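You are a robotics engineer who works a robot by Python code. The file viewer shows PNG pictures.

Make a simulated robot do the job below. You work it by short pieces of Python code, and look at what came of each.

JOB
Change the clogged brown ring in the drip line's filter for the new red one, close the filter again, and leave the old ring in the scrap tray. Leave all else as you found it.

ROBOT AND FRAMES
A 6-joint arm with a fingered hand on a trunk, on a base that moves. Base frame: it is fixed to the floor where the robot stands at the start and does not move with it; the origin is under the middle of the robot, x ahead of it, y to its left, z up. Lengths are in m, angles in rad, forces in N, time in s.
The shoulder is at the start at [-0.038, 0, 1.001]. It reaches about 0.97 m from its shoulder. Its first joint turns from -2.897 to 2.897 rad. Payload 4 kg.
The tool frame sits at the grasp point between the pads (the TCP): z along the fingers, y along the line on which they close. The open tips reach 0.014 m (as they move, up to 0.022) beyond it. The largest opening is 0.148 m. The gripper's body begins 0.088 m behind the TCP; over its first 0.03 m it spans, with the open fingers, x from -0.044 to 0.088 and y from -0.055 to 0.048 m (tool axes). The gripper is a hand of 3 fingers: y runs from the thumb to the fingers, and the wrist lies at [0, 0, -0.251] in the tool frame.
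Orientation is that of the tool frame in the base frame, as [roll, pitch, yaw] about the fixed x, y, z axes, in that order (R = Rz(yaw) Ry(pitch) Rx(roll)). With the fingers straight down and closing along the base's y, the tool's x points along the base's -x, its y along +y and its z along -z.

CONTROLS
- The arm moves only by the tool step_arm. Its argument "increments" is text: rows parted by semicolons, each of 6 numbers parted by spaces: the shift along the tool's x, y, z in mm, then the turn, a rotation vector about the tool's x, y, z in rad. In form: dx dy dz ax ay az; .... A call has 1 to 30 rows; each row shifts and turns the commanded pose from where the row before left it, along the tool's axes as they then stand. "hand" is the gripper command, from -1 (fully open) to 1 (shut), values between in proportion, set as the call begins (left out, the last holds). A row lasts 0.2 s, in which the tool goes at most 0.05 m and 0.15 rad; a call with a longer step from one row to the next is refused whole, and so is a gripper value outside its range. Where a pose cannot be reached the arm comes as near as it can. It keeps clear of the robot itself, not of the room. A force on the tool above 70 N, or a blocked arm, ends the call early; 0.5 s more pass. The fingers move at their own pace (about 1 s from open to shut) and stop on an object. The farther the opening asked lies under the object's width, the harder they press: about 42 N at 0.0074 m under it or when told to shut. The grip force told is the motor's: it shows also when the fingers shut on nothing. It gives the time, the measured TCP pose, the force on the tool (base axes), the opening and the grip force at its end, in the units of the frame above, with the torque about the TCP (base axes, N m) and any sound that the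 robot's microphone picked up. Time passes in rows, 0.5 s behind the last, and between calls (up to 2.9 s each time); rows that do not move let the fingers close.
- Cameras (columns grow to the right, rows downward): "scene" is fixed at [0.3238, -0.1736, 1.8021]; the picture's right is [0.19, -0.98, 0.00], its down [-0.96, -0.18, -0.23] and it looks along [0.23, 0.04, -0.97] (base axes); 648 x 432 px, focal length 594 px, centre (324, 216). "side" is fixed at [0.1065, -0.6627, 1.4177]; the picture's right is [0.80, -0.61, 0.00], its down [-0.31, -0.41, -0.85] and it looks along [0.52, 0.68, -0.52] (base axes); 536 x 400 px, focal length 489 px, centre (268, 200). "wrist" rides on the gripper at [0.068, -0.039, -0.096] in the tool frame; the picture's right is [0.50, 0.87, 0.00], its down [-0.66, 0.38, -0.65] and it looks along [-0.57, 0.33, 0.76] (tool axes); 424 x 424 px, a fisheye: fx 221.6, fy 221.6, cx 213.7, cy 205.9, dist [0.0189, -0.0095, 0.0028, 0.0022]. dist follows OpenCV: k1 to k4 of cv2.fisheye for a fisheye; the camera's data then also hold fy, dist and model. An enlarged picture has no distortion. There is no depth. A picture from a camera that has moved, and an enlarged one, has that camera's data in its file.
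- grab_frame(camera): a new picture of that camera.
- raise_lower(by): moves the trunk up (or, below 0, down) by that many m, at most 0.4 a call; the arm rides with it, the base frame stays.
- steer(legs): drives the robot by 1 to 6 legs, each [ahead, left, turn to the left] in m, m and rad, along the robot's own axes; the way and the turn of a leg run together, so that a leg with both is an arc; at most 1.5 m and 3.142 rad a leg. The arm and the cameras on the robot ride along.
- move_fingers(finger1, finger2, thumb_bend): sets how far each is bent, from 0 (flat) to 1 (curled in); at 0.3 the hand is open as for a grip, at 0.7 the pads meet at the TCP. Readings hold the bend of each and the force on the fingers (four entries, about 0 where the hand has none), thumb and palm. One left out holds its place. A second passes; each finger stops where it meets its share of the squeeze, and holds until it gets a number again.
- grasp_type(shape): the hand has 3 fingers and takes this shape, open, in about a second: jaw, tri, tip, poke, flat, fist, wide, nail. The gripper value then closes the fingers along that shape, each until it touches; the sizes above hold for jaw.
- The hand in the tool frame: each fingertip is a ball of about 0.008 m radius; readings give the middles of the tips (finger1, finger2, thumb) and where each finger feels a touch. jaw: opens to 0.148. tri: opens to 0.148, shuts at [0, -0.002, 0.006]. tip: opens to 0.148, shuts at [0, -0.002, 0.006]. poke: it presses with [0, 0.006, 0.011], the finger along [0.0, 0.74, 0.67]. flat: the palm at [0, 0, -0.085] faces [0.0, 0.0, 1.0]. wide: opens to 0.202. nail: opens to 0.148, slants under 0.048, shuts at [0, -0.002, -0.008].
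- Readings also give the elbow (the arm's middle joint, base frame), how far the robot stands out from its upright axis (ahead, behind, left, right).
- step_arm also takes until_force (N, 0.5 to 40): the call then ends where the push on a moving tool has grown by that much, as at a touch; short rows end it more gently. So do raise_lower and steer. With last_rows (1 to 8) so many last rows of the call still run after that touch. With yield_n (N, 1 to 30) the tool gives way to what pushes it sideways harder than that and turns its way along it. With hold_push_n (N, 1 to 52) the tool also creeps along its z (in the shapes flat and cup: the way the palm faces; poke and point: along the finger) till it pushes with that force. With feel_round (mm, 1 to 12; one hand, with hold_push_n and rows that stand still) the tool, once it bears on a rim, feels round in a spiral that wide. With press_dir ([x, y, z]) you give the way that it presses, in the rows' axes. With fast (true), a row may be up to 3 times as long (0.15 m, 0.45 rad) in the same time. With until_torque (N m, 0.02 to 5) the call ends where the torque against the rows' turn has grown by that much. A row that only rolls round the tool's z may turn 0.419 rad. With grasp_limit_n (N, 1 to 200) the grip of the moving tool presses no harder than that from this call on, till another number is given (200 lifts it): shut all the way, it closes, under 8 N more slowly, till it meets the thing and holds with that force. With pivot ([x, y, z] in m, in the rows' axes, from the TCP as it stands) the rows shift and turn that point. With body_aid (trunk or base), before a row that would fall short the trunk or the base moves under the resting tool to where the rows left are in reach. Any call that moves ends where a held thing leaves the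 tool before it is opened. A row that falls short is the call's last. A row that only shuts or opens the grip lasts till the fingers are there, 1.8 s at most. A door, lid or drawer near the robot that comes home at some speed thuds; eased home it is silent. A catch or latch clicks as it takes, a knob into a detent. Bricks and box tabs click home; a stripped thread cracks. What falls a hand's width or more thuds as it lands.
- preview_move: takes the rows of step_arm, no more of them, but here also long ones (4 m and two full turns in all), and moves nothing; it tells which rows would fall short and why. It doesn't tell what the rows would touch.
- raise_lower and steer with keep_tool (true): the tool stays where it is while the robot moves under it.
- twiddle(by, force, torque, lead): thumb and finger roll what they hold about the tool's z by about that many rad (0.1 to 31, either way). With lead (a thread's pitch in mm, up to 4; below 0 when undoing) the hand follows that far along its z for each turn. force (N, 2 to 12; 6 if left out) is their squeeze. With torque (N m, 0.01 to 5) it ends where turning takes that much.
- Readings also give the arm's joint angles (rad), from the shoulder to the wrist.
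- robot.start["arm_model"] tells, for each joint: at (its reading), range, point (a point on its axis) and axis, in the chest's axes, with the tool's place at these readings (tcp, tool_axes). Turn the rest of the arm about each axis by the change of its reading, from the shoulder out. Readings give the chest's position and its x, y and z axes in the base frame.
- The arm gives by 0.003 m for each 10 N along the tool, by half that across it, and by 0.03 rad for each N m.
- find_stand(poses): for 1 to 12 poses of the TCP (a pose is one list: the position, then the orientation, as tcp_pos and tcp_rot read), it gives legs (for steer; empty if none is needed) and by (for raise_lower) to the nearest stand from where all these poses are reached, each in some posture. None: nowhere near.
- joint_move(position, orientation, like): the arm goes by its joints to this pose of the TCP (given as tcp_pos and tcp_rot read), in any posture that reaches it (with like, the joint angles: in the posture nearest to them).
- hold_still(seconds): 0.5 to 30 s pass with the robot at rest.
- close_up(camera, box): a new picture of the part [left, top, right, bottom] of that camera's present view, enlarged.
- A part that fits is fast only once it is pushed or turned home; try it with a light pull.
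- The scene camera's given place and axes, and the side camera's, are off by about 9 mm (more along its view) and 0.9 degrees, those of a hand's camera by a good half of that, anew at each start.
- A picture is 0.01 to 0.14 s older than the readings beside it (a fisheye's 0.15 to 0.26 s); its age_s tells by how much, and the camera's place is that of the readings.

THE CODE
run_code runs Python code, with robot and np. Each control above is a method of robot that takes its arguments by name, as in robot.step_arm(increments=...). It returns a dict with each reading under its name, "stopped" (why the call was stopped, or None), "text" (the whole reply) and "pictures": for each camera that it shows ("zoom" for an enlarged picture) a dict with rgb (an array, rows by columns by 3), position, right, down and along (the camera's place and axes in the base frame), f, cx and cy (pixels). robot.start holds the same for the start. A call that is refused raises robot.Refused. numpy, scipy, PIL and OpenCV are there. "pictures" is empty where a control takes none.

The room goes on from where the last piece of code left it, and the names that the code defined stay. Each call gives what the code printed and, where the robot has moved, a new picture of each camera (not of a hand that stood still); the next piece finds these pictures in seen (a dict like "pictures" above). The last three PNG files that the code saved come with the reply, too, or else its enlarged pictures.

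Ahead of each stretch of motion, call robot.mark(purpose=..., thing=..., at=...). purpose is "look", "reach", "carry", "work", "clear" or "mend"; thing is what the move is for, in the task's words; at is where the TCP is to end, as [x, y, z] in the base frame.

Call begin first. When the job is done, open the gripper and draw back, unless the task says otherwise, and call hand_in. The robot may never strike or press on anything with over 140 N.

Request:
begin()

```text
The code runs in /workdir/runs/start0.
time_s: 0.0
tcp_pos: [0.2974, 0.256, 1.0486]
tcp_rot: [-3.142, -0.001, 3.141]
wrist_force: [-0.3, -0.3, 0.1]
wrist_torque: [-0.01, 0.0, 0.0]
finger_gap: 0.148
grasp_force: 0.0
shape: jaw
bend: [0.3, 0.3, 0.3]
finger forces: [0.0, 0.0, 0.0, 0.1, 0.0, 0.1]
fingertips: [[0.0714, 0.0404, 0.0062], [-0.0705, 0.0406, 0.0064], [0.0001, -0.0819, 0.006]]
joint angles: [-0.759, -0.035, 0.0, 1.761, -0.141, 1.272, -0.778]
elbow: [0.0542, 0.0164, 1.3672]
trunk travel left (down, up): [-0.15, 0.167]
robot x, y, heading: [-0.0002, 0.0012, -0.001]
stands out: [0.38, 0.316, 0.354, 0.26]
chest position: [-0.0673, 0.0006, 1.0065]
chest axes: [[0.9806, 0.0, -0.196], [0.0, 1.0, 0.0], [0.196, 0.0, 0.9806]]
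at 0 s; pictures: scene, wrist, side
```

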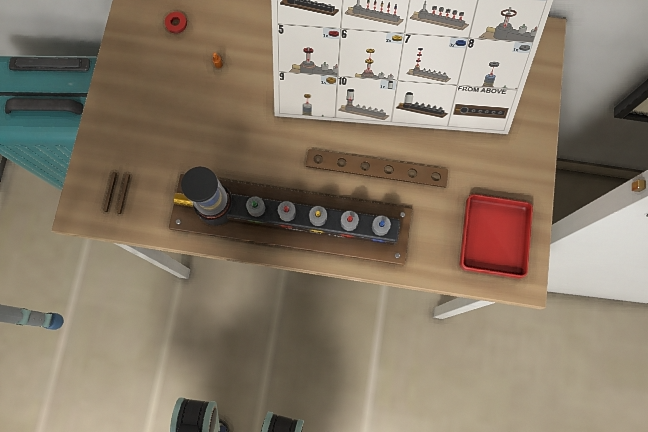

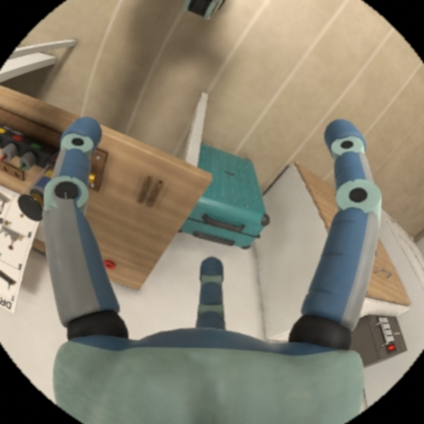

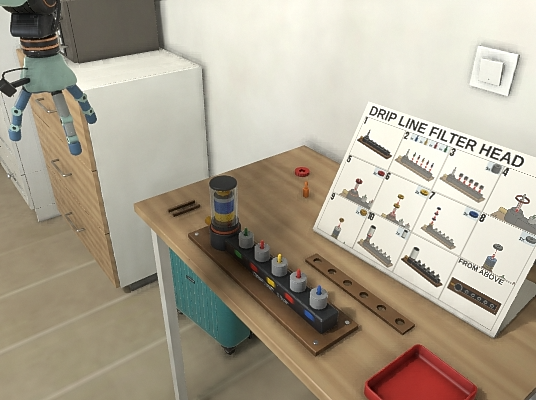

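```python
from PIL import Image
print(robot.start.keys())
print(robot.start['arm_model'])
def cu(cam,box,name):
    r=robot.close_up(camera=cam,box=box)
    p=r['pictures']['zoom']
    Image.fromarray(p['rgb']).save(name)
    print(name,p['rgb'].shape,{k:v for k,v in p.items() if k!='rgb'})
    return p
a=cu('side',[310,90,536,345],'a.png')
b=cu('side',[185,165,275,265],'b.png')
c=cu('scene',[160,150,260,240],'c.png')
```

```text
dict_keys(['stopped', 'text', 'time_s', 'tcp_pos', 'tcp_rot', 'wrist_force', 'wrist_torque', 'finger_gap', 'grasp_force', 'shape', 'bend', 'finger forces', 'fingertips', 'joint angles', 'elbow', 'trunk travel left (down, up)', 'robot x, y, heading', 'stands out', 'chest position', 'chest axes', 'pictures', 'arm_model'])
{'at': [-0.75974, -0.03438, 0.0, 1.76156, -0.14172, 1.27304, -0.77877], 'range': [[-2.86234, 2.86234], [-1.46608, 2.05949], [0.0, 0.0], [0.03491, 2.56563], [-2.86234, 2.86234], [-2.00713, 2.00713], [-3.00197, 3.00197]], 'point': [[0.03, 0.0, -0.1675], [0.03, 0.0, 0.0], [0.0272, -0.0027, 0.1123], [0.0482, 0.0173, 0.3755], [0.1317, 0.0966, 0.3958], [0.3, 0.2565, 0.3592], [0.3138, 0.2565, 0.2905]], 'axis': [[0.0, 0.0, -1.0], [-0.6888, 0.725, 0.0], [0.0, 0.0, 0.0], [-0.6888, 0.725, 0.0], [0.7161, 0.6804, -0.1559], [-0.6978, 0.7025, -0.1396], [0.1961, 0.0, -0.9806]], 'slides': [False, False, False, False, False, False, False], 'tcp': [0.3492, 0.2565, 0.1134], 'tool_axes': [[-0.9806, 0.0001, -0.1961], [0.0001, 1.0, 0.0], [0.1961, 0.0, -0.9806]]}
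a.png (400, 536, 3) {'position': array([ 0.1065, -0.6627,  1.4177]), 'right': array([ 0.7962, -0.6051,  0.    ]), 'down': array([-0.3145, -0.4138, -0.8543]), 'along': array([ 0.5169,  0.6802, -0.5197]), 'f': 767.2, 'cx': 115.6, 'cy': 172.5, 'age_s': 0.116}
b.png (400, 536, 3) {'position': array([ 0.1065, -0.6627,  1.4177]), 'right': array([ 0.7962, -0.6051,  0.    ]), 'down': array([-0.3145, -0.4138, -0.8543]), 'along': array([ 0.5169,  0.6802, -0.5197]), 'f': 1956.3, 'cx': 420.0, 'cy': 140.0, 'age_s': 0.116}
c.png (432, 648, 3) {'position': array([ 0.3238, -0.1736,  1.8021]), 'right': array([ 0.1861, -0.9825,  0.    ]), 'down': array([-0.9558, -0.1811, -0.2318]), 'along': array([ 0.2278,  0.0431, -0.9728]), 'f': 2848.6, 'cx': 871.2, 'cy': 316.8, 'age_s': 0.107}
at 0 s; pictures: a.png, b.png, c.png
```

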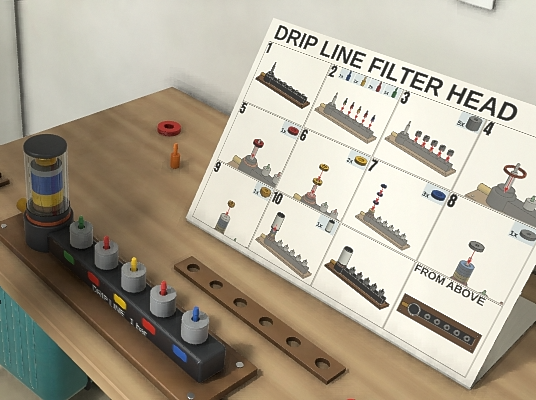

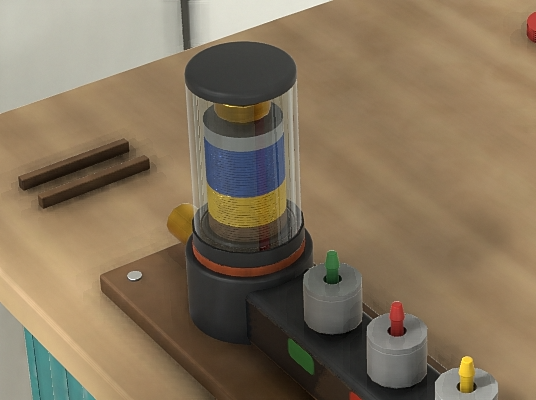

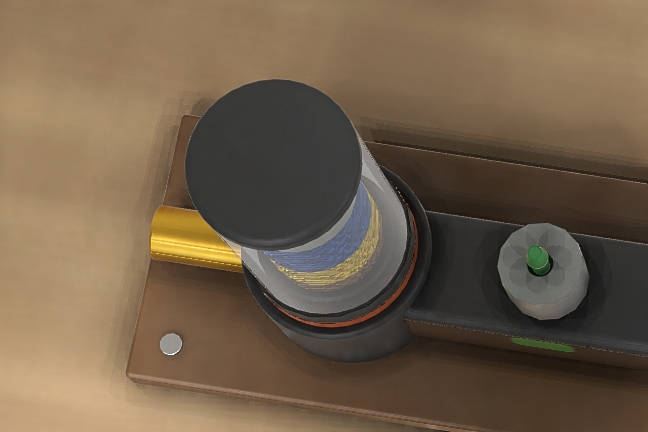

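```python
a=cu('scene',[270,0,410,70],'a.png')
b=cu('scene',[400,0,550,80],'b.png')
c=cu('scene',[270,60,420,130],'c.png')
```

```text
a.png (432, 648, 3) {'position': array([ 0.3238, -0.1736,  1.8021]), 'right': array([ 0.1861, -0.9825,  0.    ]), 'down': array([-0.9558, -0.1811, -0.2318]), 'along': array([ 0.2278,  0.0431, -0.9728]), 'f': 2746.8, 'cx': 249.9, 'cy': 999.8, 'age_s': 0.107}
b.png (432, 648, 3) {'position': array([ 0.3238, -0.1736,  1.8021]), 'right': array([ 0.1861, -0.9825,  0.    ]), 'down': array([-0.9558, -0.1811, -0.2318]), 'along': array([ 0.2278,  0.0431, -0.9728]), 'f': 2563.7, 'cx': -328.3, 'cy': 933.1, 'age_s': 0.107}
c.png (432, 648, 3) {'position': array([ 0.3238, -0.1736,  1.8021]), 'right': array([ 0.1861, -0.9825,  0.    ]), 'down': array([-0.9558, -0.1811, -0.2318]), 'along': array([ 0.2278,  0.0431, -0.9728]), 'f': 2563.7, 'cx': 233.3, 'cy': 738.7, 'age_s': 0.107}
at 0 s; pictures: a.png, b.png, c.png
```

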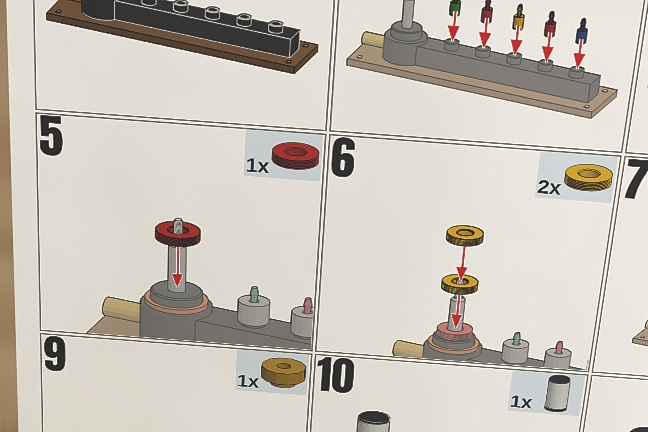

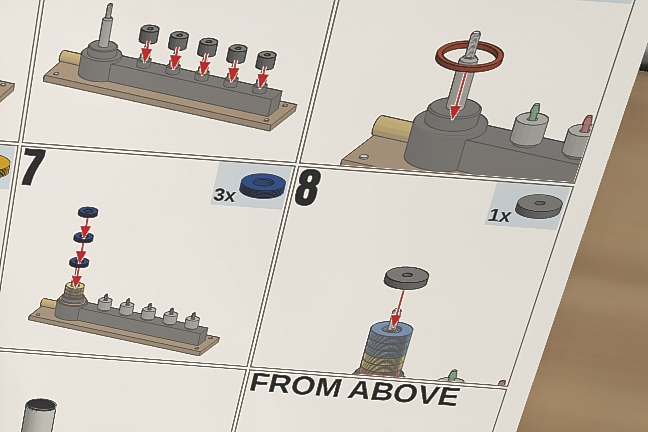

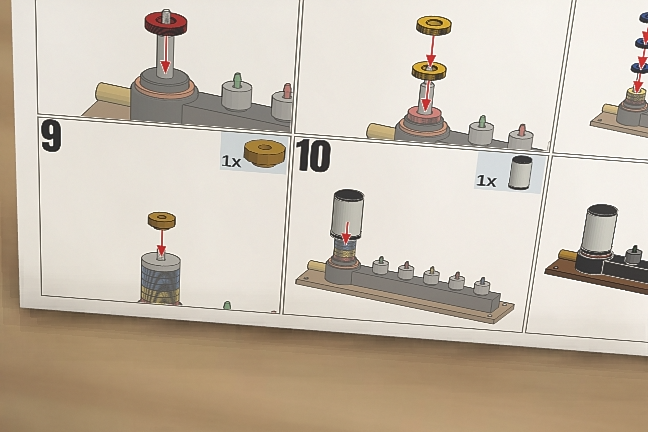

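```python
a=cu('side',[485,165,536,240],'a.png')
b=cu('side',[335,165,425,235],'b.png')
c=cu('side',[315,205,405,275],'c.png')
```

```text
a.png (400, 536, 3) {'position': array([ 0.1065, -0.6627,  1.4177]), 'right': array([ 0.7962, -0.6051,  0.    ]), 'down': array([-0.3145, -0.4138, -0.8543]), 'along': array([ 0.5169,  0.6802, -0.5197]), 'f': 2608.4, 'cx': -893.3, 'cy': 186.7, 'age_s': 0.116}
b.png (400, 536, 3) {'position': array([ 0.1065, -0.6627,  1.4177]), 'right': array([ 0.7962, -0.6051,  0.    ]), 'down': array([-0.3145, -0.4138, -0.8543]), 'along': array([ 0.5169,  0.6802, -0.5197]), 'f': 2794.7, 'cx': -372.0, 'cy': 200.0, 'age_s': 0.116}
c.png (400, 536, 3) {'position': array([ 0.1065, -0.6627,  1.4177]), 'right': array([ 0.7962, -0.6051,  0.    ]), 'down': array([-0.3145, -0.4138, -0.8543]), 'along': array([ 0.5169,  0.6802, -0.5197]), 'f': 2794.7, 'cx': -257.7, 'cy': -28.6, 'age_s': 0.116}
at 0 s; pictures: a.png, b.png, c.png
```

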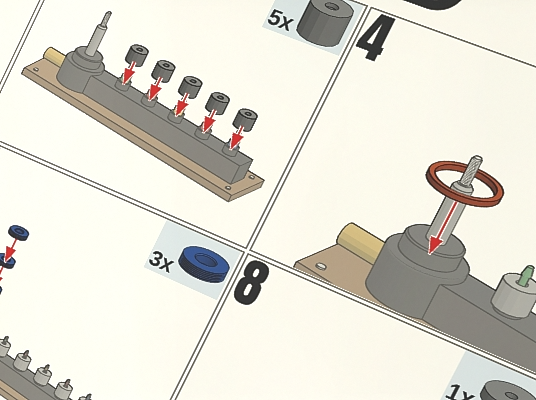

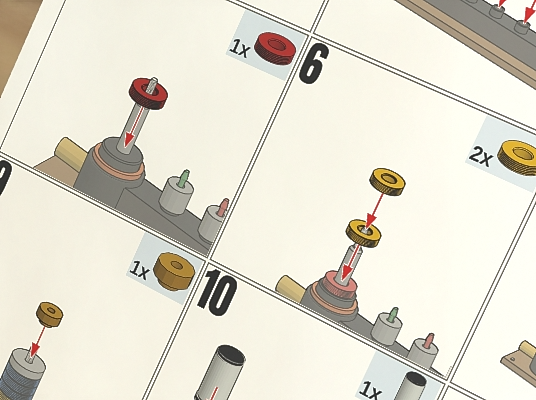

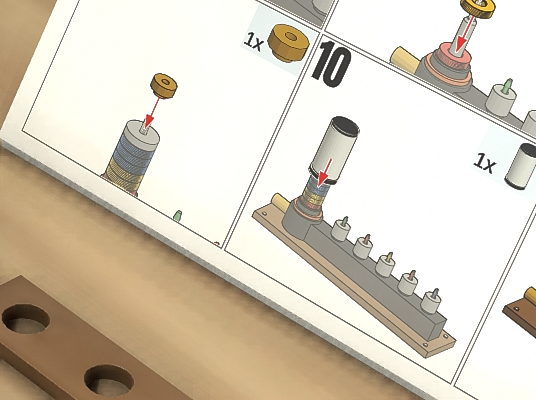

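```python
a=cu('side',[195,170,260,215],'a.png')
b=cu('side',[195,205,260,255],'b.png')
c=cu('scene',[150,0,250,75],'c.png')
```

```text
a.png (400, 536, 3) {'position': array([ 0.1065, -0.6627,  1.4177]), 'right': array([ 0.7962, -0.6051,  0.    ]), 'down': array([-0.3145, -0.4138, -0.8543]), 'along': array([ 0.5169,  0.6802, -0.5197]), 'f': 4033.0, 'cx': 602.0, 'cy': 261.8, 'age_s': 0.116}
b.png (400, 536, 3) {'position': array([ 0.1065, -0.6627,  1.4177]), 'right': array([ 0.7962, -0.6051,  0.    ]), 'down': array([-0.3145, -0.4138, -0.8543]), 'along': array([ 0.5169,  0.6802, -0.5197]), 'f': 3912.6, 'cx': 592.0, 'cy': -40.0, 'age_s': 0.116}
c.png (432, 648, 3) {'position': array([ 0.3238, -0.1736,  1.8021]), 'right': array([ 0.1861, -0.9825,  0.    ]), 'down': array([-0.9558, -0.1811, -0.2318]), 'along': array([ 0.2278,  0.0431, -0.9728]), 'f': 3418.3, 'cx': 1038.2, 'cy': 1244.2, 'age_s': 0.107}
at 0 s; pictures: a.png, b.png, c.png
```

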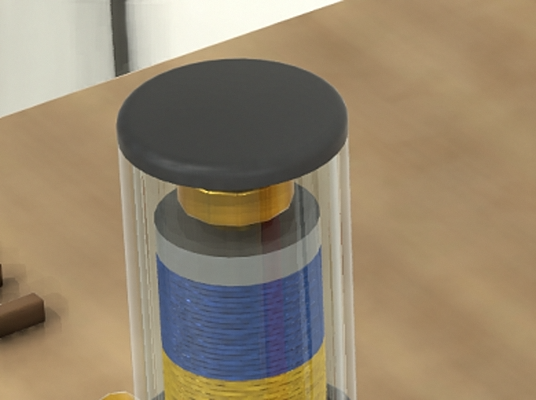

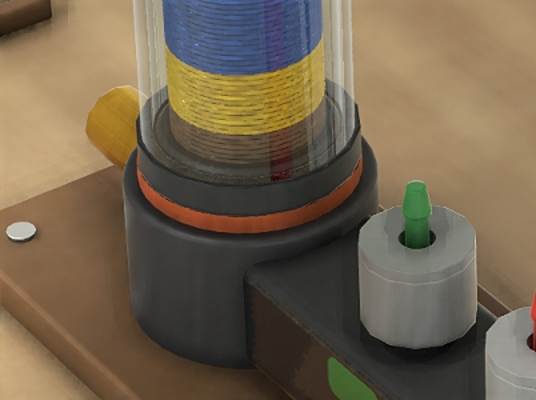

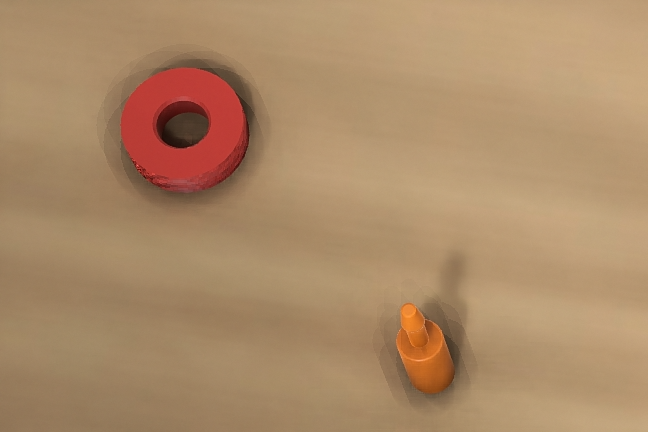

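```python
a=cu('side',[280,155,330,205],'a.png')
b=cu('scene',[85,160,165,225],'b.png')
c=cu('scene',[440,170,560,290],'c.png')
```

```text
a.png (400, 536, 3) {'position': array([ 0.1065, -0.6627,  1.4177]), 'right': array([ 0.7962, -0.6051,  0.    ]), 'down': array([-0.3145, -0.4138, -0.8543]), 'along': array([ 0.5169,  0.6802, -0.5197]), 'f': 3912.6, 'cx': -28.0, 'cy': 360.0, 'age_s': 0.116}
b.png (432, 648, 3) {'position': array([ 0.3238, -0.1736,  1.8021]), 'right': array([ 0.1861, -0.9825,  0.    ]), 'down': array([-0.9558, -0.1811, -0.2318]), 'along': array([ 0.2278,  0.0431, -0.9728]), 'f': 3944.2, 'cx': 1646.6, 'cy': 372.2, 'age_s': 0.107}
c.png (432, 648, 3) {'position': array([ 0.3238, -0.1736,  1.8021]), 'right': array([ 0.1861, -0.9825,  0.    ]), 'down': array([-0.9558, -0.1811, -0.2318]), 'along': array([ 0.2278,  0.0431, -0.9728]), 'f': 2136.4, 'cx': -309.6, 'cy': 165.6, 'age_s': 0.107}
at 0 s; pictures: a.png, b.png, c.png
```

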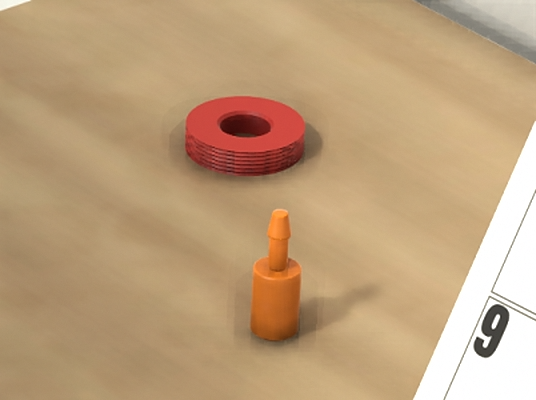

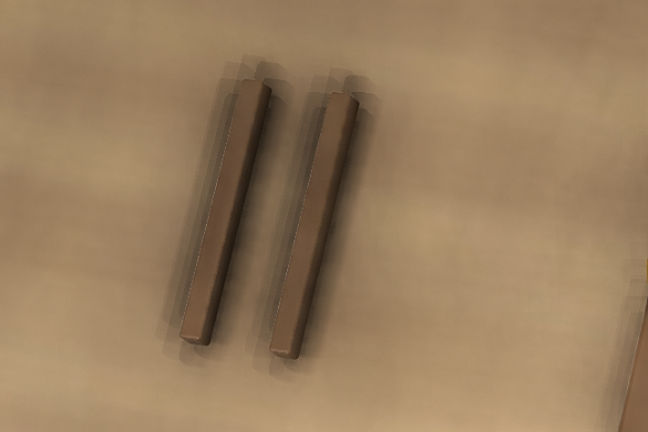

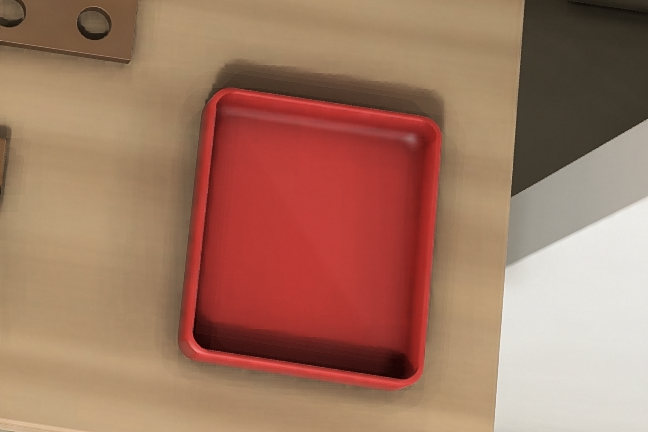

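```python
from scipy.spatial.transform import Rotation as Rot
import cv2
S0=robot.start['pictures']
print({k:{kk:vv for kk,vv in v.items() if kk!='rgb'} for k,v in S0.items()})
def cam(name,f=None,cx=None,cy=None):
    d={k:v for k,v in S0[name].items() if k!='rgb'}
    if f: d.update(f=f,cx=cx,cy=cy)
    return d
def ray(p,u,v):
    d=np.array(p['right'])*(u-p['cx'])/p['f']+np.array(p['down'])*(v-p['cy'])/p['f']+np.array(p['along'])
    return np.array(p['position']),d/np.linalg.norm(d)
def tri(*rays):
    A=np.zeros((3,3));b=np.zeros(3)
    for o,d in rays:
        M=np.eye(3)-np.outer(d,d);A+=M;b+=M@o
    x=np.linalg.solve(A,b)
    return x,[np.linalg.norm(np.cross(x-o,d)) for o,d in rays]
def onz(r,z):
    o,d=r; return o+d*(z-o[2])/d[2]
def proj(p,X):
    d=np.array(X)-p['position']
    z=d@p['along']
    return np.array([p['cx']+p['f']*(d@p['right'])/z,p['cy']+p['f']*(d@p['down'])/z])
np.set_printoptions(precision=4,suppress=True,linewidth=160)
sc1=cam('scene',2848.6,871.2,316.8); sc2=cam('scene',3418.3,1038.2,1244.2); sc3=cam('scene',3944.2,1646.6,372.2)
si1=cam('side',4033,602,261.8); si2=cam('side',3912.6,592,-40); si3=cam('side',3912.6,-28,360); si4=cam('side',1956.3,420,140)
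print('bowl top',tri(ray(sc1,274,162),ray(si1,233,116)))
print('red top',tri(ray(sc2,182,124),ray(si3,245,124)))
print('orange tip',tri(ray(sc2,408,309),ray(si3,280,212)))
print('screw',tri(ray(sc1,171,344),ray(si2,21,230)))
print('green',tri(ray(sc1,537,254),ray(si2,417,185)))
print('rail end',tri(ray(sc3,194,338),ray(si4,22,178)))
sc=cam('scene');si=cam('side')
print('table corner near-left',tri(ray(sc,52,235),ray(si,134,204)))
print('blue',tri(ray(sc,382,222),ray(si,319,286)))
print('screw r',tri(ray(sc,398,256),ray(si,316,349)))
print('screw r2',tri(ray(sc,403,214),ray(si,347,323)))
```

```text
{'scene': {'position': array([ 0.3238, -0.1736,  1.8021]), 'right': array([ 0.1861, -0.9825,  0.    ]), 'down': array([-0.9558, -0.1811, -0.2318]), 'along': array([ 0.2278,  0.0431, -0.9728]), 'f': 593.5, 'cx': 324.0, 'cy': 216.0, 'age_s': 0.107}, 'wrist': {'position': array([0.2301, 0.217 , 1.146 ]), 'right': array([-0.4999,  0.8661, -0.0014]), 'down': array([0.6551, 0.379 , 0.6535]), 'along': array([ 0.5666,  0.3258, -0.7569]), 'f': 221.6, 'cx': 213.7, 'cy': 205.9, 'fy': 221.6, 'dist': array([ 0.0189, -0.0095,  0.0028,  0.0022]), 'model': 'fisheye', 'age_s': 0.228}, 'side': {'position': array([ 0.1065, -0.6627,  1.4177]), 'right': array([ 0.7962, -0.6051,  0.    ]), 'down': array([-0.3145, -0.4138, -0.8543]), 'along': array([ 0.5169,  0.6802, -0.5197]), 'f': 489.1, 'cx': 268.0, 'cy': 200.0, 'age_s': 0.116}}
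bowl top (array([0.5393, 0.0549, 0.9508]), [np.float64(0.0022961366974582824), np.float64(0.002296136697458294)])
red top (array([0.8812, 0.2134, 0.7999]), [np.float64(0.0053111064969421475), np.float64(0.005311106496942339)])
orange tip (array([0.8124, 0.1164, 0.8326]), [np.float64(0.003850558441878081), np.float64(0.0038505584418777952)])
screw (array([0.5013, 0.1128, 0.8119]), [np.float64(0.002108661878949806), np.float64(0.0021086618789497324)])
green (array([ 0.5405, -0.02  ,  0.8832]), [np.float64(0.0012759757035347965), np.float64(0.0012759757035348627)])
rail end (array([0.4985, 0.2404, 0.8098]), [np.float64(0.003758995634124862), np.float64(0.0037589956341248475)])
table corner near-left (array([0.444 , 0.3187, 0.8065]), [np.float64(0.007111554884089468), np.float64(0.007111554884089421)])
blue (array([ 0.5465, -0.2247,  0.8781]), [np.float64(0.0013664631221083278), np.float64(0.0013664631221084293)])
screw r (array([ 0.5119, -0.2656,  0.7895]), [np.float64(0.0034787574103008496), np.float64(0.0034787574103007386)])
screw r2 (array([ 0.585 , -0.2618,  0.8006]), [np.float64(0.0026799449093037725), np.float64(0.002679944909303948)])
at 0 s; pictures: none, as the robot has not moved
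```

```python
zt=0.793
for n,(u,v) in dict(tray=(497,236),trayNL=(459,268),trayFR=(534,203),tabNL=(52,235),tabNR=(546,308),tabFR=(566,20),sheetL=(274,117),sheetR=(509,134),stripL=(306,160),stripR=(447,178),plateFL=(178,174),plateNL=(169,228),rail1=(110,192),rail2=(123,193),orange=(217,64),red=(176,22)).items():
    print(n,onz(ray(sc,u,v),zt))
print('wheel',onz(ray(sc,195,400),0.15),onz(ray(sc,283,413),0.15))
print('legs',onz(ray(sc,186,276),0.0),onz(ray(sc,438,316),0.0))
D=[np.pi,0,np.pi]
for yaw in [np.pi,np.pi/2,-np.pi/2,0]:
    poses=[[0.539,0.055,1.05,np.pi,0,yaw],[0.539,0.055,0.87,np.pi,0,yaw],[0.881,0.213,0.81,np.pi,0,yaw],[0.881,0.213,0.88,np.pi,0,yaw],[0.58,-0.43,0.82,np.pi,0,yaw]]
    r=robot.find_stand(poses=poses); print(yaw,r['text'])
```

```text
tray [ 0.5809 -0.4302  0.793 ]
trayNL [ 0.5132 -0.373   0.793 ]
trayFR [ 0.6518 -0.487   0.793 ]
tabNL [0.439  0.3283 0.793 ]
tabNR [ 0.4731 -0.5262  0.793 ]
tabFR [ 1.0211 -0.5088  0.793 ]
sheetL [ 0.7252 -0.005   0.793 ]
sheetR [ 0.772 -0.429  0.793]
stripL [ 0.6552 -0.0781  0.793 ]
stripR [ 0.6689 -0.3305  0.793 ]
plateFL [0.5872 0.1404 0.793 ]
plateNL [0.4888 0.132  0.793 ]
rail1 [0.5326 0.2503 0.793 ]
rail2 [0.5351 0.2272 0.793 ]
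orange [0.8088 0.1209 0.793 ]
red [0.8793 0.2171 0.793 ]
wheel [0.1515 0.1435 0.15  ] [ 0.1628 -0.0936  0.15  ]
legs [0.4828 0.2845 0.    ] [ 0.5064 -0.4873  0.    ]
3.141592653589793 legs: [[0.375, 0.0, 0.0]]
by: -0.1
1.5707963267948966 legs: [[0.375, 0.0, 0.0]]
by: -0.1
-1.5707963267948966 legs: [[0.375, 0.0, 0.0]]
by: -0.1
0 legs: [[0.375, 0.0, 0.0]]
by: -0.1
at 0 s; pictures: scene, wrist, side
```

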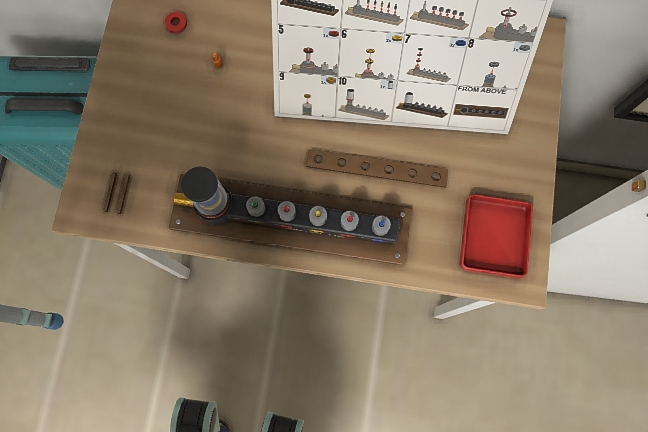

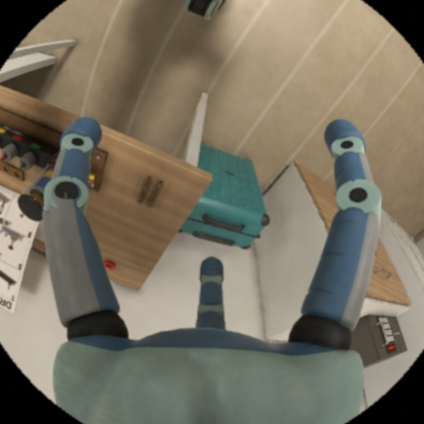

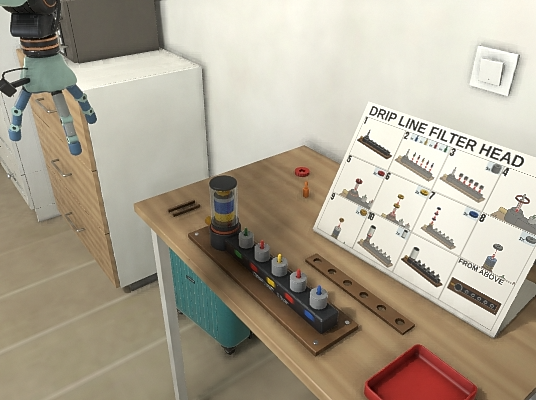

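```python
a=cu('scene',[120,320,360,432],'a.png')
b=cu('wrist',[110,0,310,120],'b.png')
c=cu('wrist',[0,60,220,320],'c.png')
AM=robot.start['arm_model']
def fk(q,chest_p,chest_ax):
    # returns tcp pos, R in base
    T=np.eye(4)
    for i in range(7):
        ax=np.array(AM['axis'][i],float)
        if np.linalg.norm(ax)<1e-6: continue
        ax/=np.linalg.norm(ax)
        R=Rot.from_rotvec(ax*(q[i]-AM['at'][i])).as_matrix()
        p=np.array(AM['point'][i])
        Ti=np.eye(4);Ti[:3,:3]=R;Ti[:3,3]=p-R@p
        T=T@Ti
    p=T[:3,:3]@np.array(AM['tcp'])+T[:3,3]
    R=T[:3,:3]@np.array(AM['tool_axes']).T
    C=np.array(chest_ax).T
    return C@p+np.array(chest_p),C@R
st=robot.start
print(fk(st['joint angles'],st['chest position'],st['chest axes']))
from scipy.optimize import least_squares
def Rdown(yaw): return Rot.from_euler('xyz',[np.pi,0,yaw]).as_matrix()
def ik(p,R,q0,cp,ca):
    idx=[0,1,3,4,5,6]
    lo=[AM['range'][i][0] for i in idx];hi=[AM['range'][i][1] for i in idx]
    def f(x):
        q=np.zeros(7);q[idx]=x
        pp,RR=fk(q,cp,ca)
        return np.r_[pp-p,0.3*Rot.from_matrix(RR@R.T).as_rotvec()]
    s=least_squares(f,np.clip(np.array(q0)[idx],np.array(lo)+1e-4,np.array(hi)-1e-4),bounds=(lo,hi))
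    q=np.zeros(7);q[idx]=s.x
    return q,np.linalg.norm(s.fun)
for bx,by in [(0.24,0.08),(0.26,0.08),(0.28,0.0),(0.26,0.12)]:
    cp=np.array(st['chest position'])+[bx,by,0]
    print(bx,by)
    for p in [(0.539,0.055,1.05),(0.539,0.055,0.87),(0.881,0.213,0.81),(0.881,0.213,0.87),(0.57,-0.42,0.82),(0.57,-0.42,0.95),(0.66,0.2,0.81)]:
        print('  ',p,*ik(np.array(p),Rdown(np.pi),st['joint angles'],cp,st['chest axes']))
for p in [[0.881,0.213,0.81,np.pi,0,np.pi]]:
    print(robot.find_stand(poses=[p])['text'])
```

```text
a.png (432, 648, 3) {'position': array([ 0.3238, -0.1736,  1.8021]), 'right': array([ 0.1861, -0.9825,  0.    ]), 'down': array([-0.9558, -0.1811, -0.2318]), 'along': array([ 0.2278,  0.0431, -0.9728]), 'f': 1602.3, 'cx': 550.8, 'cy': -151.2, 'age_s': 0.107}
b.png (424, 424, 3) {'position': array([0.2301, 0.217 , 1.146 ]), 'right': array([-0.4999,  0.8661, -0.0014]), 'down': array([0.6551, 0.379 , 0.6535]), 'along': array([ 0.5666,  0.3258, -0.7569]), 'f': 299.5, 'cx': 221.5, 'cy': 492.9, 'age_s': 0.228}
c.png (424, 424, 3) {'position': array([0.2301, 0.217 , 1.146 ]), 'right': array([-0.4999,  0.8661, -0.0014]), 'down': array([0.6551, 0.379 , 0.6535]), 'along': array([ 0.5666,  0.3258, -0.7569]), 'f': 140.6, 'cx': 301.4, 'cy': 301.4, 'age_s': 0.228}
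(array([0.2977, 0.2572, 1.0497]), array([[-1.    ,  0.002 ,  0.0012],
       [ 0.002 ,  1.    ,  0.0019],
       [-0.0012,  0.0019, -1.    ]]))
0.24 0.08
   (0.539, 0.055, 1.05) [ 0.0938 -0.3014  0.      2.0063  0.0194  1.2401 -1.669 ] 1.1231779514172727e-08
   (0.539, 0.055, 0.87) [ 0.0831 -0.0531  0.      2.3189  0.0259  0.6791 -1.6723] 8.427469414117283e-12
   (0.881, 0.213, 0.81) [-0.1998  0.9132  0.      0.7867 -0.041   1.2483 -1.3616] 1.3039547942895284e-09
   (0.881, 0.213, 0.87) [-0.2033  0.8668  0.      0.7057 -0.0403  1.3757 -1.3633] 6.344787224873643e-09
   (0.57, -0.42, 0.82) [ 0.9646  0.7364  0.      1.269   0.189   1.0305 -2.624 ] 3.302972095467703e-13
   (0.57, -0.42, 0.95) [ 0.9998  0.6168  0.      1.107   0.1714  1.3135 -2.6055] 1.5444036811331197e-08
   (0.66, 0.2, 0.81) [-0.2666  0.3455  0.      1.9157 -0.0811  0.6913 -1.2464] 1.468689146217137e-13
0.26 0.08
   (0.539, 0.055, 1.05) [ 0.1011 -0.3547  0.      2.0579  0.0209  1.2419 -1.6765] 2.707082536803278e-08
   (0.539, 0.055, 0.87) [ 0.0887 -0.0972  0.      2.3781  0.0282  0.6641 -1.6798] 1.145030854158394e-08
   (0.881, 0.213, 0.81) [-0.2058  0.8311  0.      0.9537 -0.0436  1.1637 -1.3515] 2.6299257552351534e-08
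   (0.881, 0.213, 0.87) [-0.2096  0.7737  0.      0.8904 -0.0425  1.2843 -1.353 ] 1.911696895223821e-08
   (0.57, -0.42, 0.82) [ 0.9915  0.7094  0.      1.3308  0.1961  1.001  -2.6599] 3.965288589201963e-14
   (0.57, -0.42, 0.95) [ 1.028   0.5833  0.      1.1752  0.1759  1.2841 -2.6401] 1.9537861997470082e-09
   (0.66, 0.2, 0.81) [-0.2785  0.3093  0.      1.9851 -0.0881  0.6589 -1.2275] 3.637492415807836e-12
0.28 0.0
   (0.539, 0.055, 1.05) [-0.2302 -0.3951  0.      2.0977 -0.0472  1.2468 -1.3298] 2.4239079584498025e-11
   (0.539, 0.055, 0.87) [-0.2007 -0.1309  0.      2.425  -0.0642  0.6548 -1.3228] 3.535543093670256e-11
   (0.881, 0.213, 0.81) [-0.3327  0.8421  0.      0.9445 -0.0696  1.169  -1.2167] 1.2331221270793714e-08
   (0.881, 0.213, 0.87) [-0.3387  0.7853  0.      0.8805 -0.0678  1.2898 -1.2192] 8.179109641729886e-09
   (0.57, -0.42, 0.82) [ 0.9389  0.5214  0.      1.6789  0.215   0.8351 -2.6457] 3.19391331544435e-10
   (0.57, -0.42, 0.95) [ 0.9795  0.3598  0.      1.5427  0.1806  1.1343 -2.6181] 3.8051740030251395e-10
   (0.66, 0.2, 0.81) [-0.4645  0.3393  0.      1.9525 -0.1405  0.6775 -1.0042] 8.909573104453826e-09
0.26 0.12
   (0.539, 0.055, 1.05) [ 0.2545 -0.3351  0.      2.0434  0.0522  1.2424 -1.8373] 4.982277298938798e-13
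   (0.539, 0.055, 0.87) [ 0.2244 -0.0807  0.      2.3614  0.0703  0.6694 -1.846 ] 1.281131425024091e-10
   (0.881, 0.213, 0.81) [-0.1447  0.8046  0.      1.0032 -0.0311  1.1385 -1.4157] 6.285958480113164e-09
   (0.881, 0.213, 0.87) [-0.1474  0.7447  0.      0.9434 -0.0302  1.2583 -1.4168] 6.059315058800127e-09
   (0.57, -0.42, 0.82) [ 1.0262  0.8093  0.      1.1445  0.1901  1.0918 -2.6765] 6.643526180882584e-10
   (0.57, -0.42, 0.95) [ 1.0614  0.7047  0.      0.9648  0.1753  1.3776 -2.6576] 1.6977180369578642e-10
   (0.66, 0.2, 0.81) [-0.1879  0.2888  0.      2.0163 -0.0611  0.6433 -1.3373] 3.567788247705571e-10
legs: [[0.375, 0.0, 0.0]]
by: 0.0
at 0 s; pictures: scene, wrist, side, a.png, b.png, c.png
```

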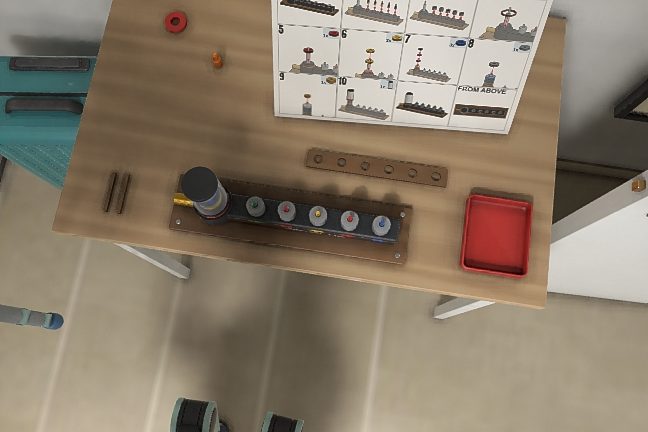

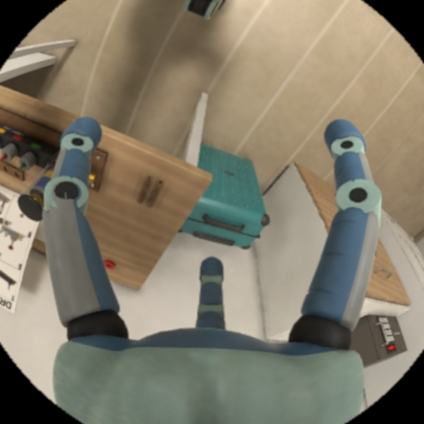

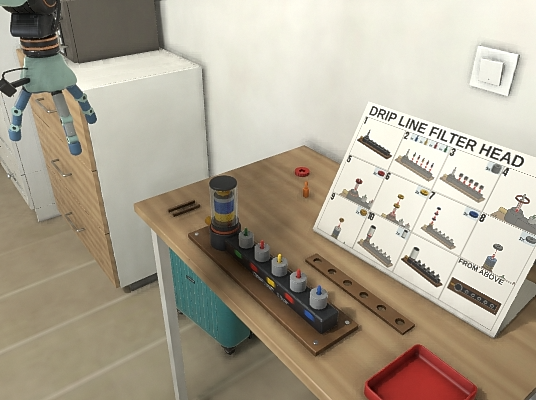

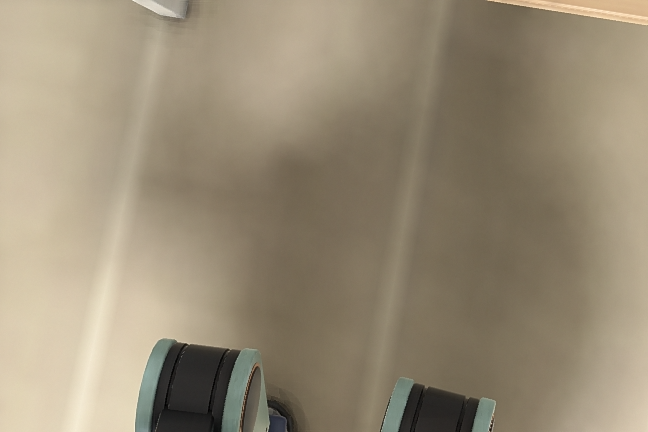

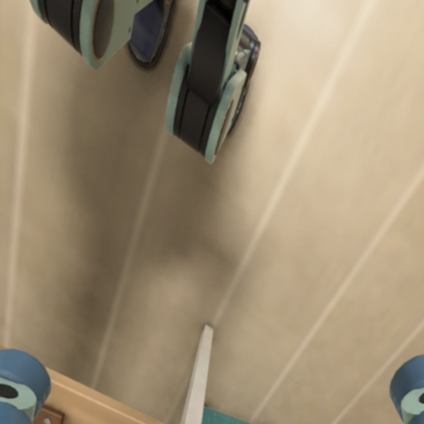

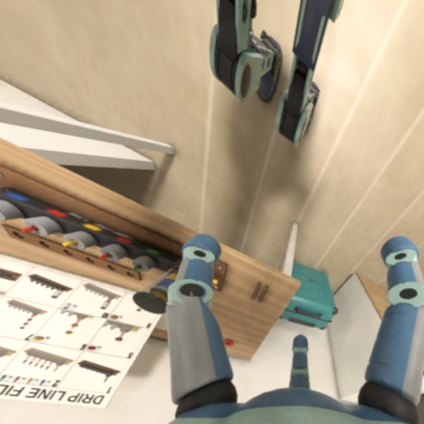

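```python
def cu2(cam_,box,name,scale=2,crop=None):
    r=robot.close_up(camera=cam_,box=box)
    p=r['pictures']['zoom']
    im=Image.fromarray(p['rgb'])
    if crop: im=im.crop(crop)
    im.resize((im.width*scale,im.height*scale),Image.LANCZOS).save(name)
    print(name,{k:p[k] for k in ('f','cx','cy')})
    return p
a=cu2('scene',[465,0,555,60],'a.png')
b=cu2('scene',[280,20,370,80],'b.png')
c=cu2('scene',[290,65,395,125],'c.png')
```

```text
a.png {'f': 4272.9, 'cx': -1015.2, 'cy': 1555.2}
b.png {'f': 4272.9, 'cx': 316.8, 'cy': 1411.2}
c.png {'f': 3662.5, 'cx': 209.8, 'cy': 962.7}
at 0 s; pictures: a.png, b.png, c.png
```

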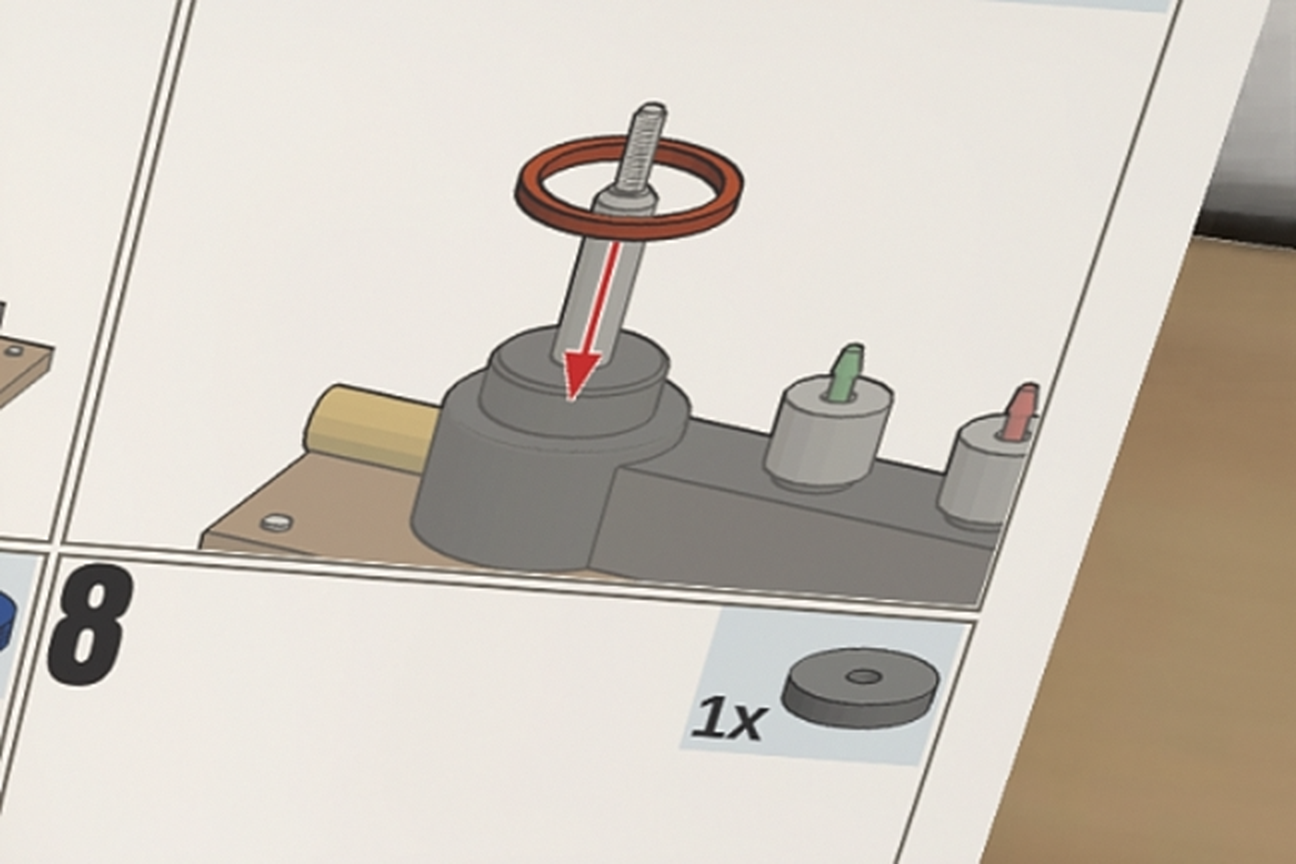

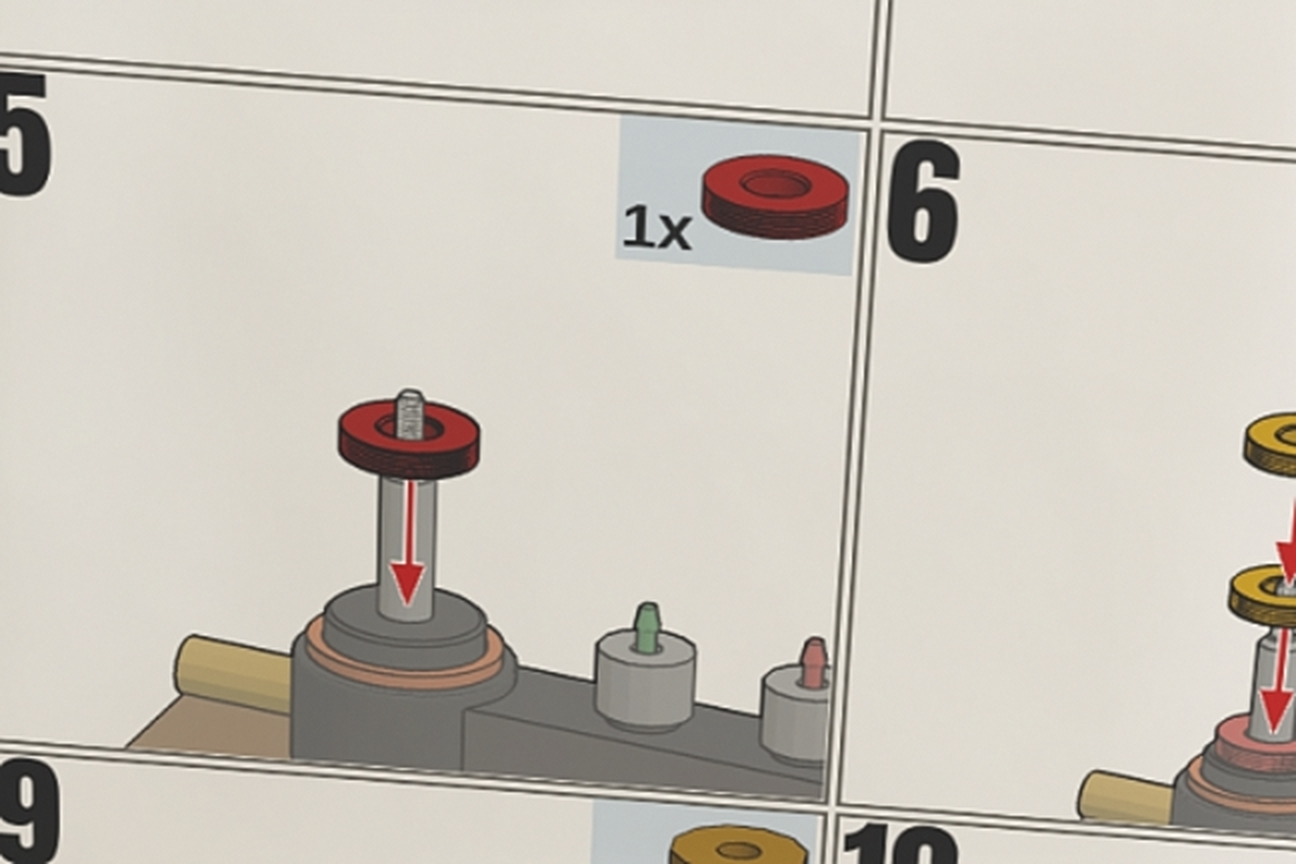

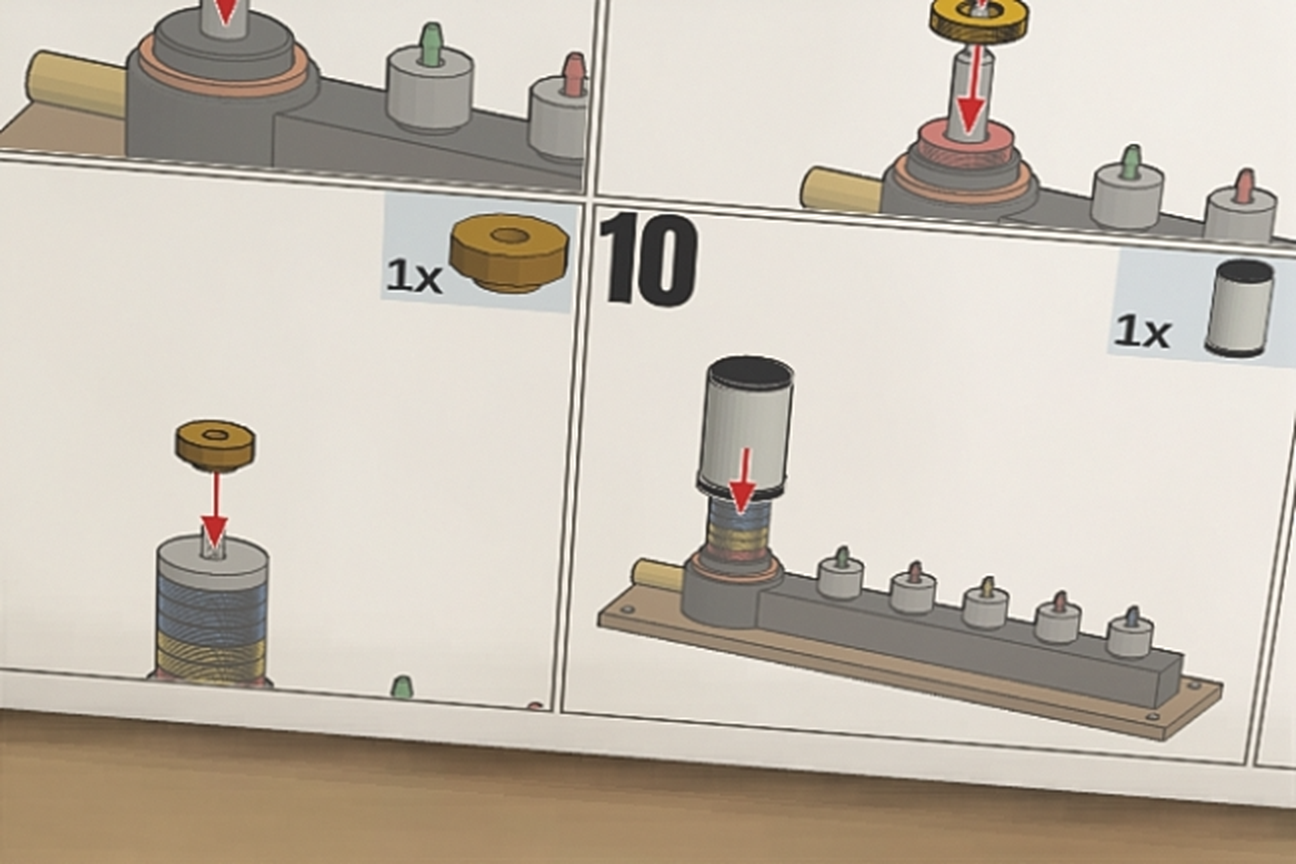

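```python
LOG=[]
last=robot.start
def show(r,keys=('stopped','tcp_pos','tcp_rot','wrist_force','wrist_torque','finger_gap','grasp_force','finger forces','fingertips')):
    print(' | '.join(f"{k}: {r.get(k)}" for k in keys))
def keep(r):
    global last
    last=r; LOG.append({k:v for k,v in r.items() if k!='pictures'}); return r
robot.mark(purpose='reach',thing="the filter's bowl",at=[0.557,0.316,1.049])
r=keep(robot.steer(legs=[[0.26,0.06,0.0]]))
print(r['text'])
```

```text
time_s: 2.2
tcp_pos: [0.5542, 0.3134, 1.049]
tcp_rot: [-3.14, -0.001, 3.138]
wrist_force: [-0.3, -0.6, 0.5]
wrist_torque: [-0.02, -0.01, -0.02]
finger_gap: 0.148
grasp_force: 0.1
shape: jaw
bend: [0.3, 0.3, 0.3]
finger forces: [0.0, 0.1, 0.0, 0.0, 0.0, 0.0]
fingertips: [[0.0714, 0.0404, 0.0062], [-0.0705, 0.0406, 0.0064], [0.0001, -0.0819, 0.006]]
joint angles: [-0.759, -0.035, 0.0, 1.761, -0.141, 1.272, -0.778]
elbow: [0.3097, 0.0764, 1.3663]
trunk travel left (down, up): [-0.15, 0.167]
robot x, y, heading: [0.2556, 0.0595, -0.003]
stands out: [0.38, 0.316, 0.354, 0.26]
chest position: [0.1889, 0.0576, 1.0072]
chest axes: [[0.9805, -0.0032, -0.1963], [0.0032, 1.0, 0.0], [0.1963, -0.0006, 0.9805]]
at 2 s; pictures: scene, wrist, side
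```

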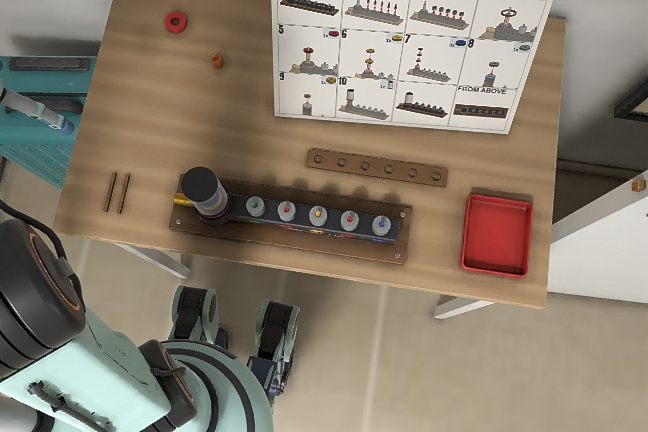

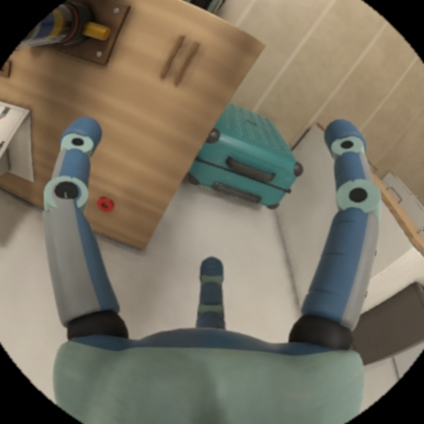

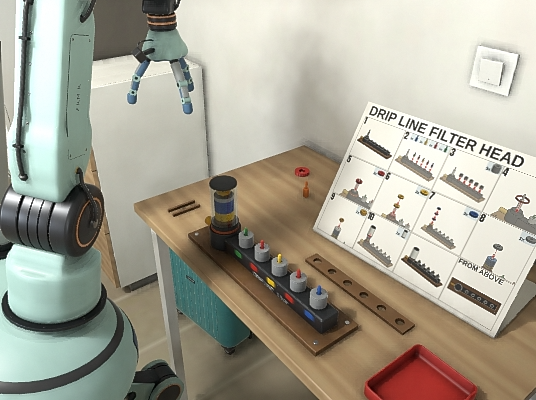

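```python
PICS={}
def snap(key,cam_,box,name=None):
    r=robot.close_up(camera=cam_,box=box)
    p=r['pictures']['zoom']; PICS[key]=p
    if name: Image.fromarray(p['rgb']).save(name)
    print(key,name,{k:p[k] for k in ('f','cx','cy')})
    return p
def pose(r=None):
    r=r or last
    return np.array(r['tcp_pos']),Rot.from_euler('xyz',r['tcp_rot']).as_matrix()
def tipsW(r=None):
    r=r or last
    p,R=pose(r); return np.array(r['fingertips'])@R.T+p
ST={}
ST['s1']=last
PICS['w1']=seen['wrist']; PICS['w0']=S0['wrist']
snap('s1_side','side',[115,55,205,122],'a.png')
snap('s1_scene','scene',[0,85,100,150],'b.png')
snap('s1_rails','wrist',[140,20,220,100],'c.png')
print(tipsW())
for t in tipsW(): print(proj(PICS['s1_side'],t),proj(PICS['s1_scene'],t))
print(last['tcp_pos'],last['tcp_rot'])
```

```text
s1_side a.png {'f': 2912.7, 'cx': 911.2, 'cy': 864.0}
s1_scene b.png {'f': 3845.6, 'cx': 2099.5, 'cy': 854.3}
s1_rails c.png {'f': 665.0, 'cx': 351.5, 'cy': 766.9}
[[0.4829 0.354  1.0428]
 [0.6248 0.3537 1.0425]
 [0.5538 0.2315 1.0431]]
[ 61.0716 274.3253] [-257.1165  508.8179]
[400.6238 200.2305] [ -40.7378 -105.1576]
[390.3032 326.8724] [409.3362 296.3032]
[0.5542, 0.3134, 1.049] [-3.14, -0.001, 3.138]
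at 2 s; pictures: a.png, b.png, c.png
```

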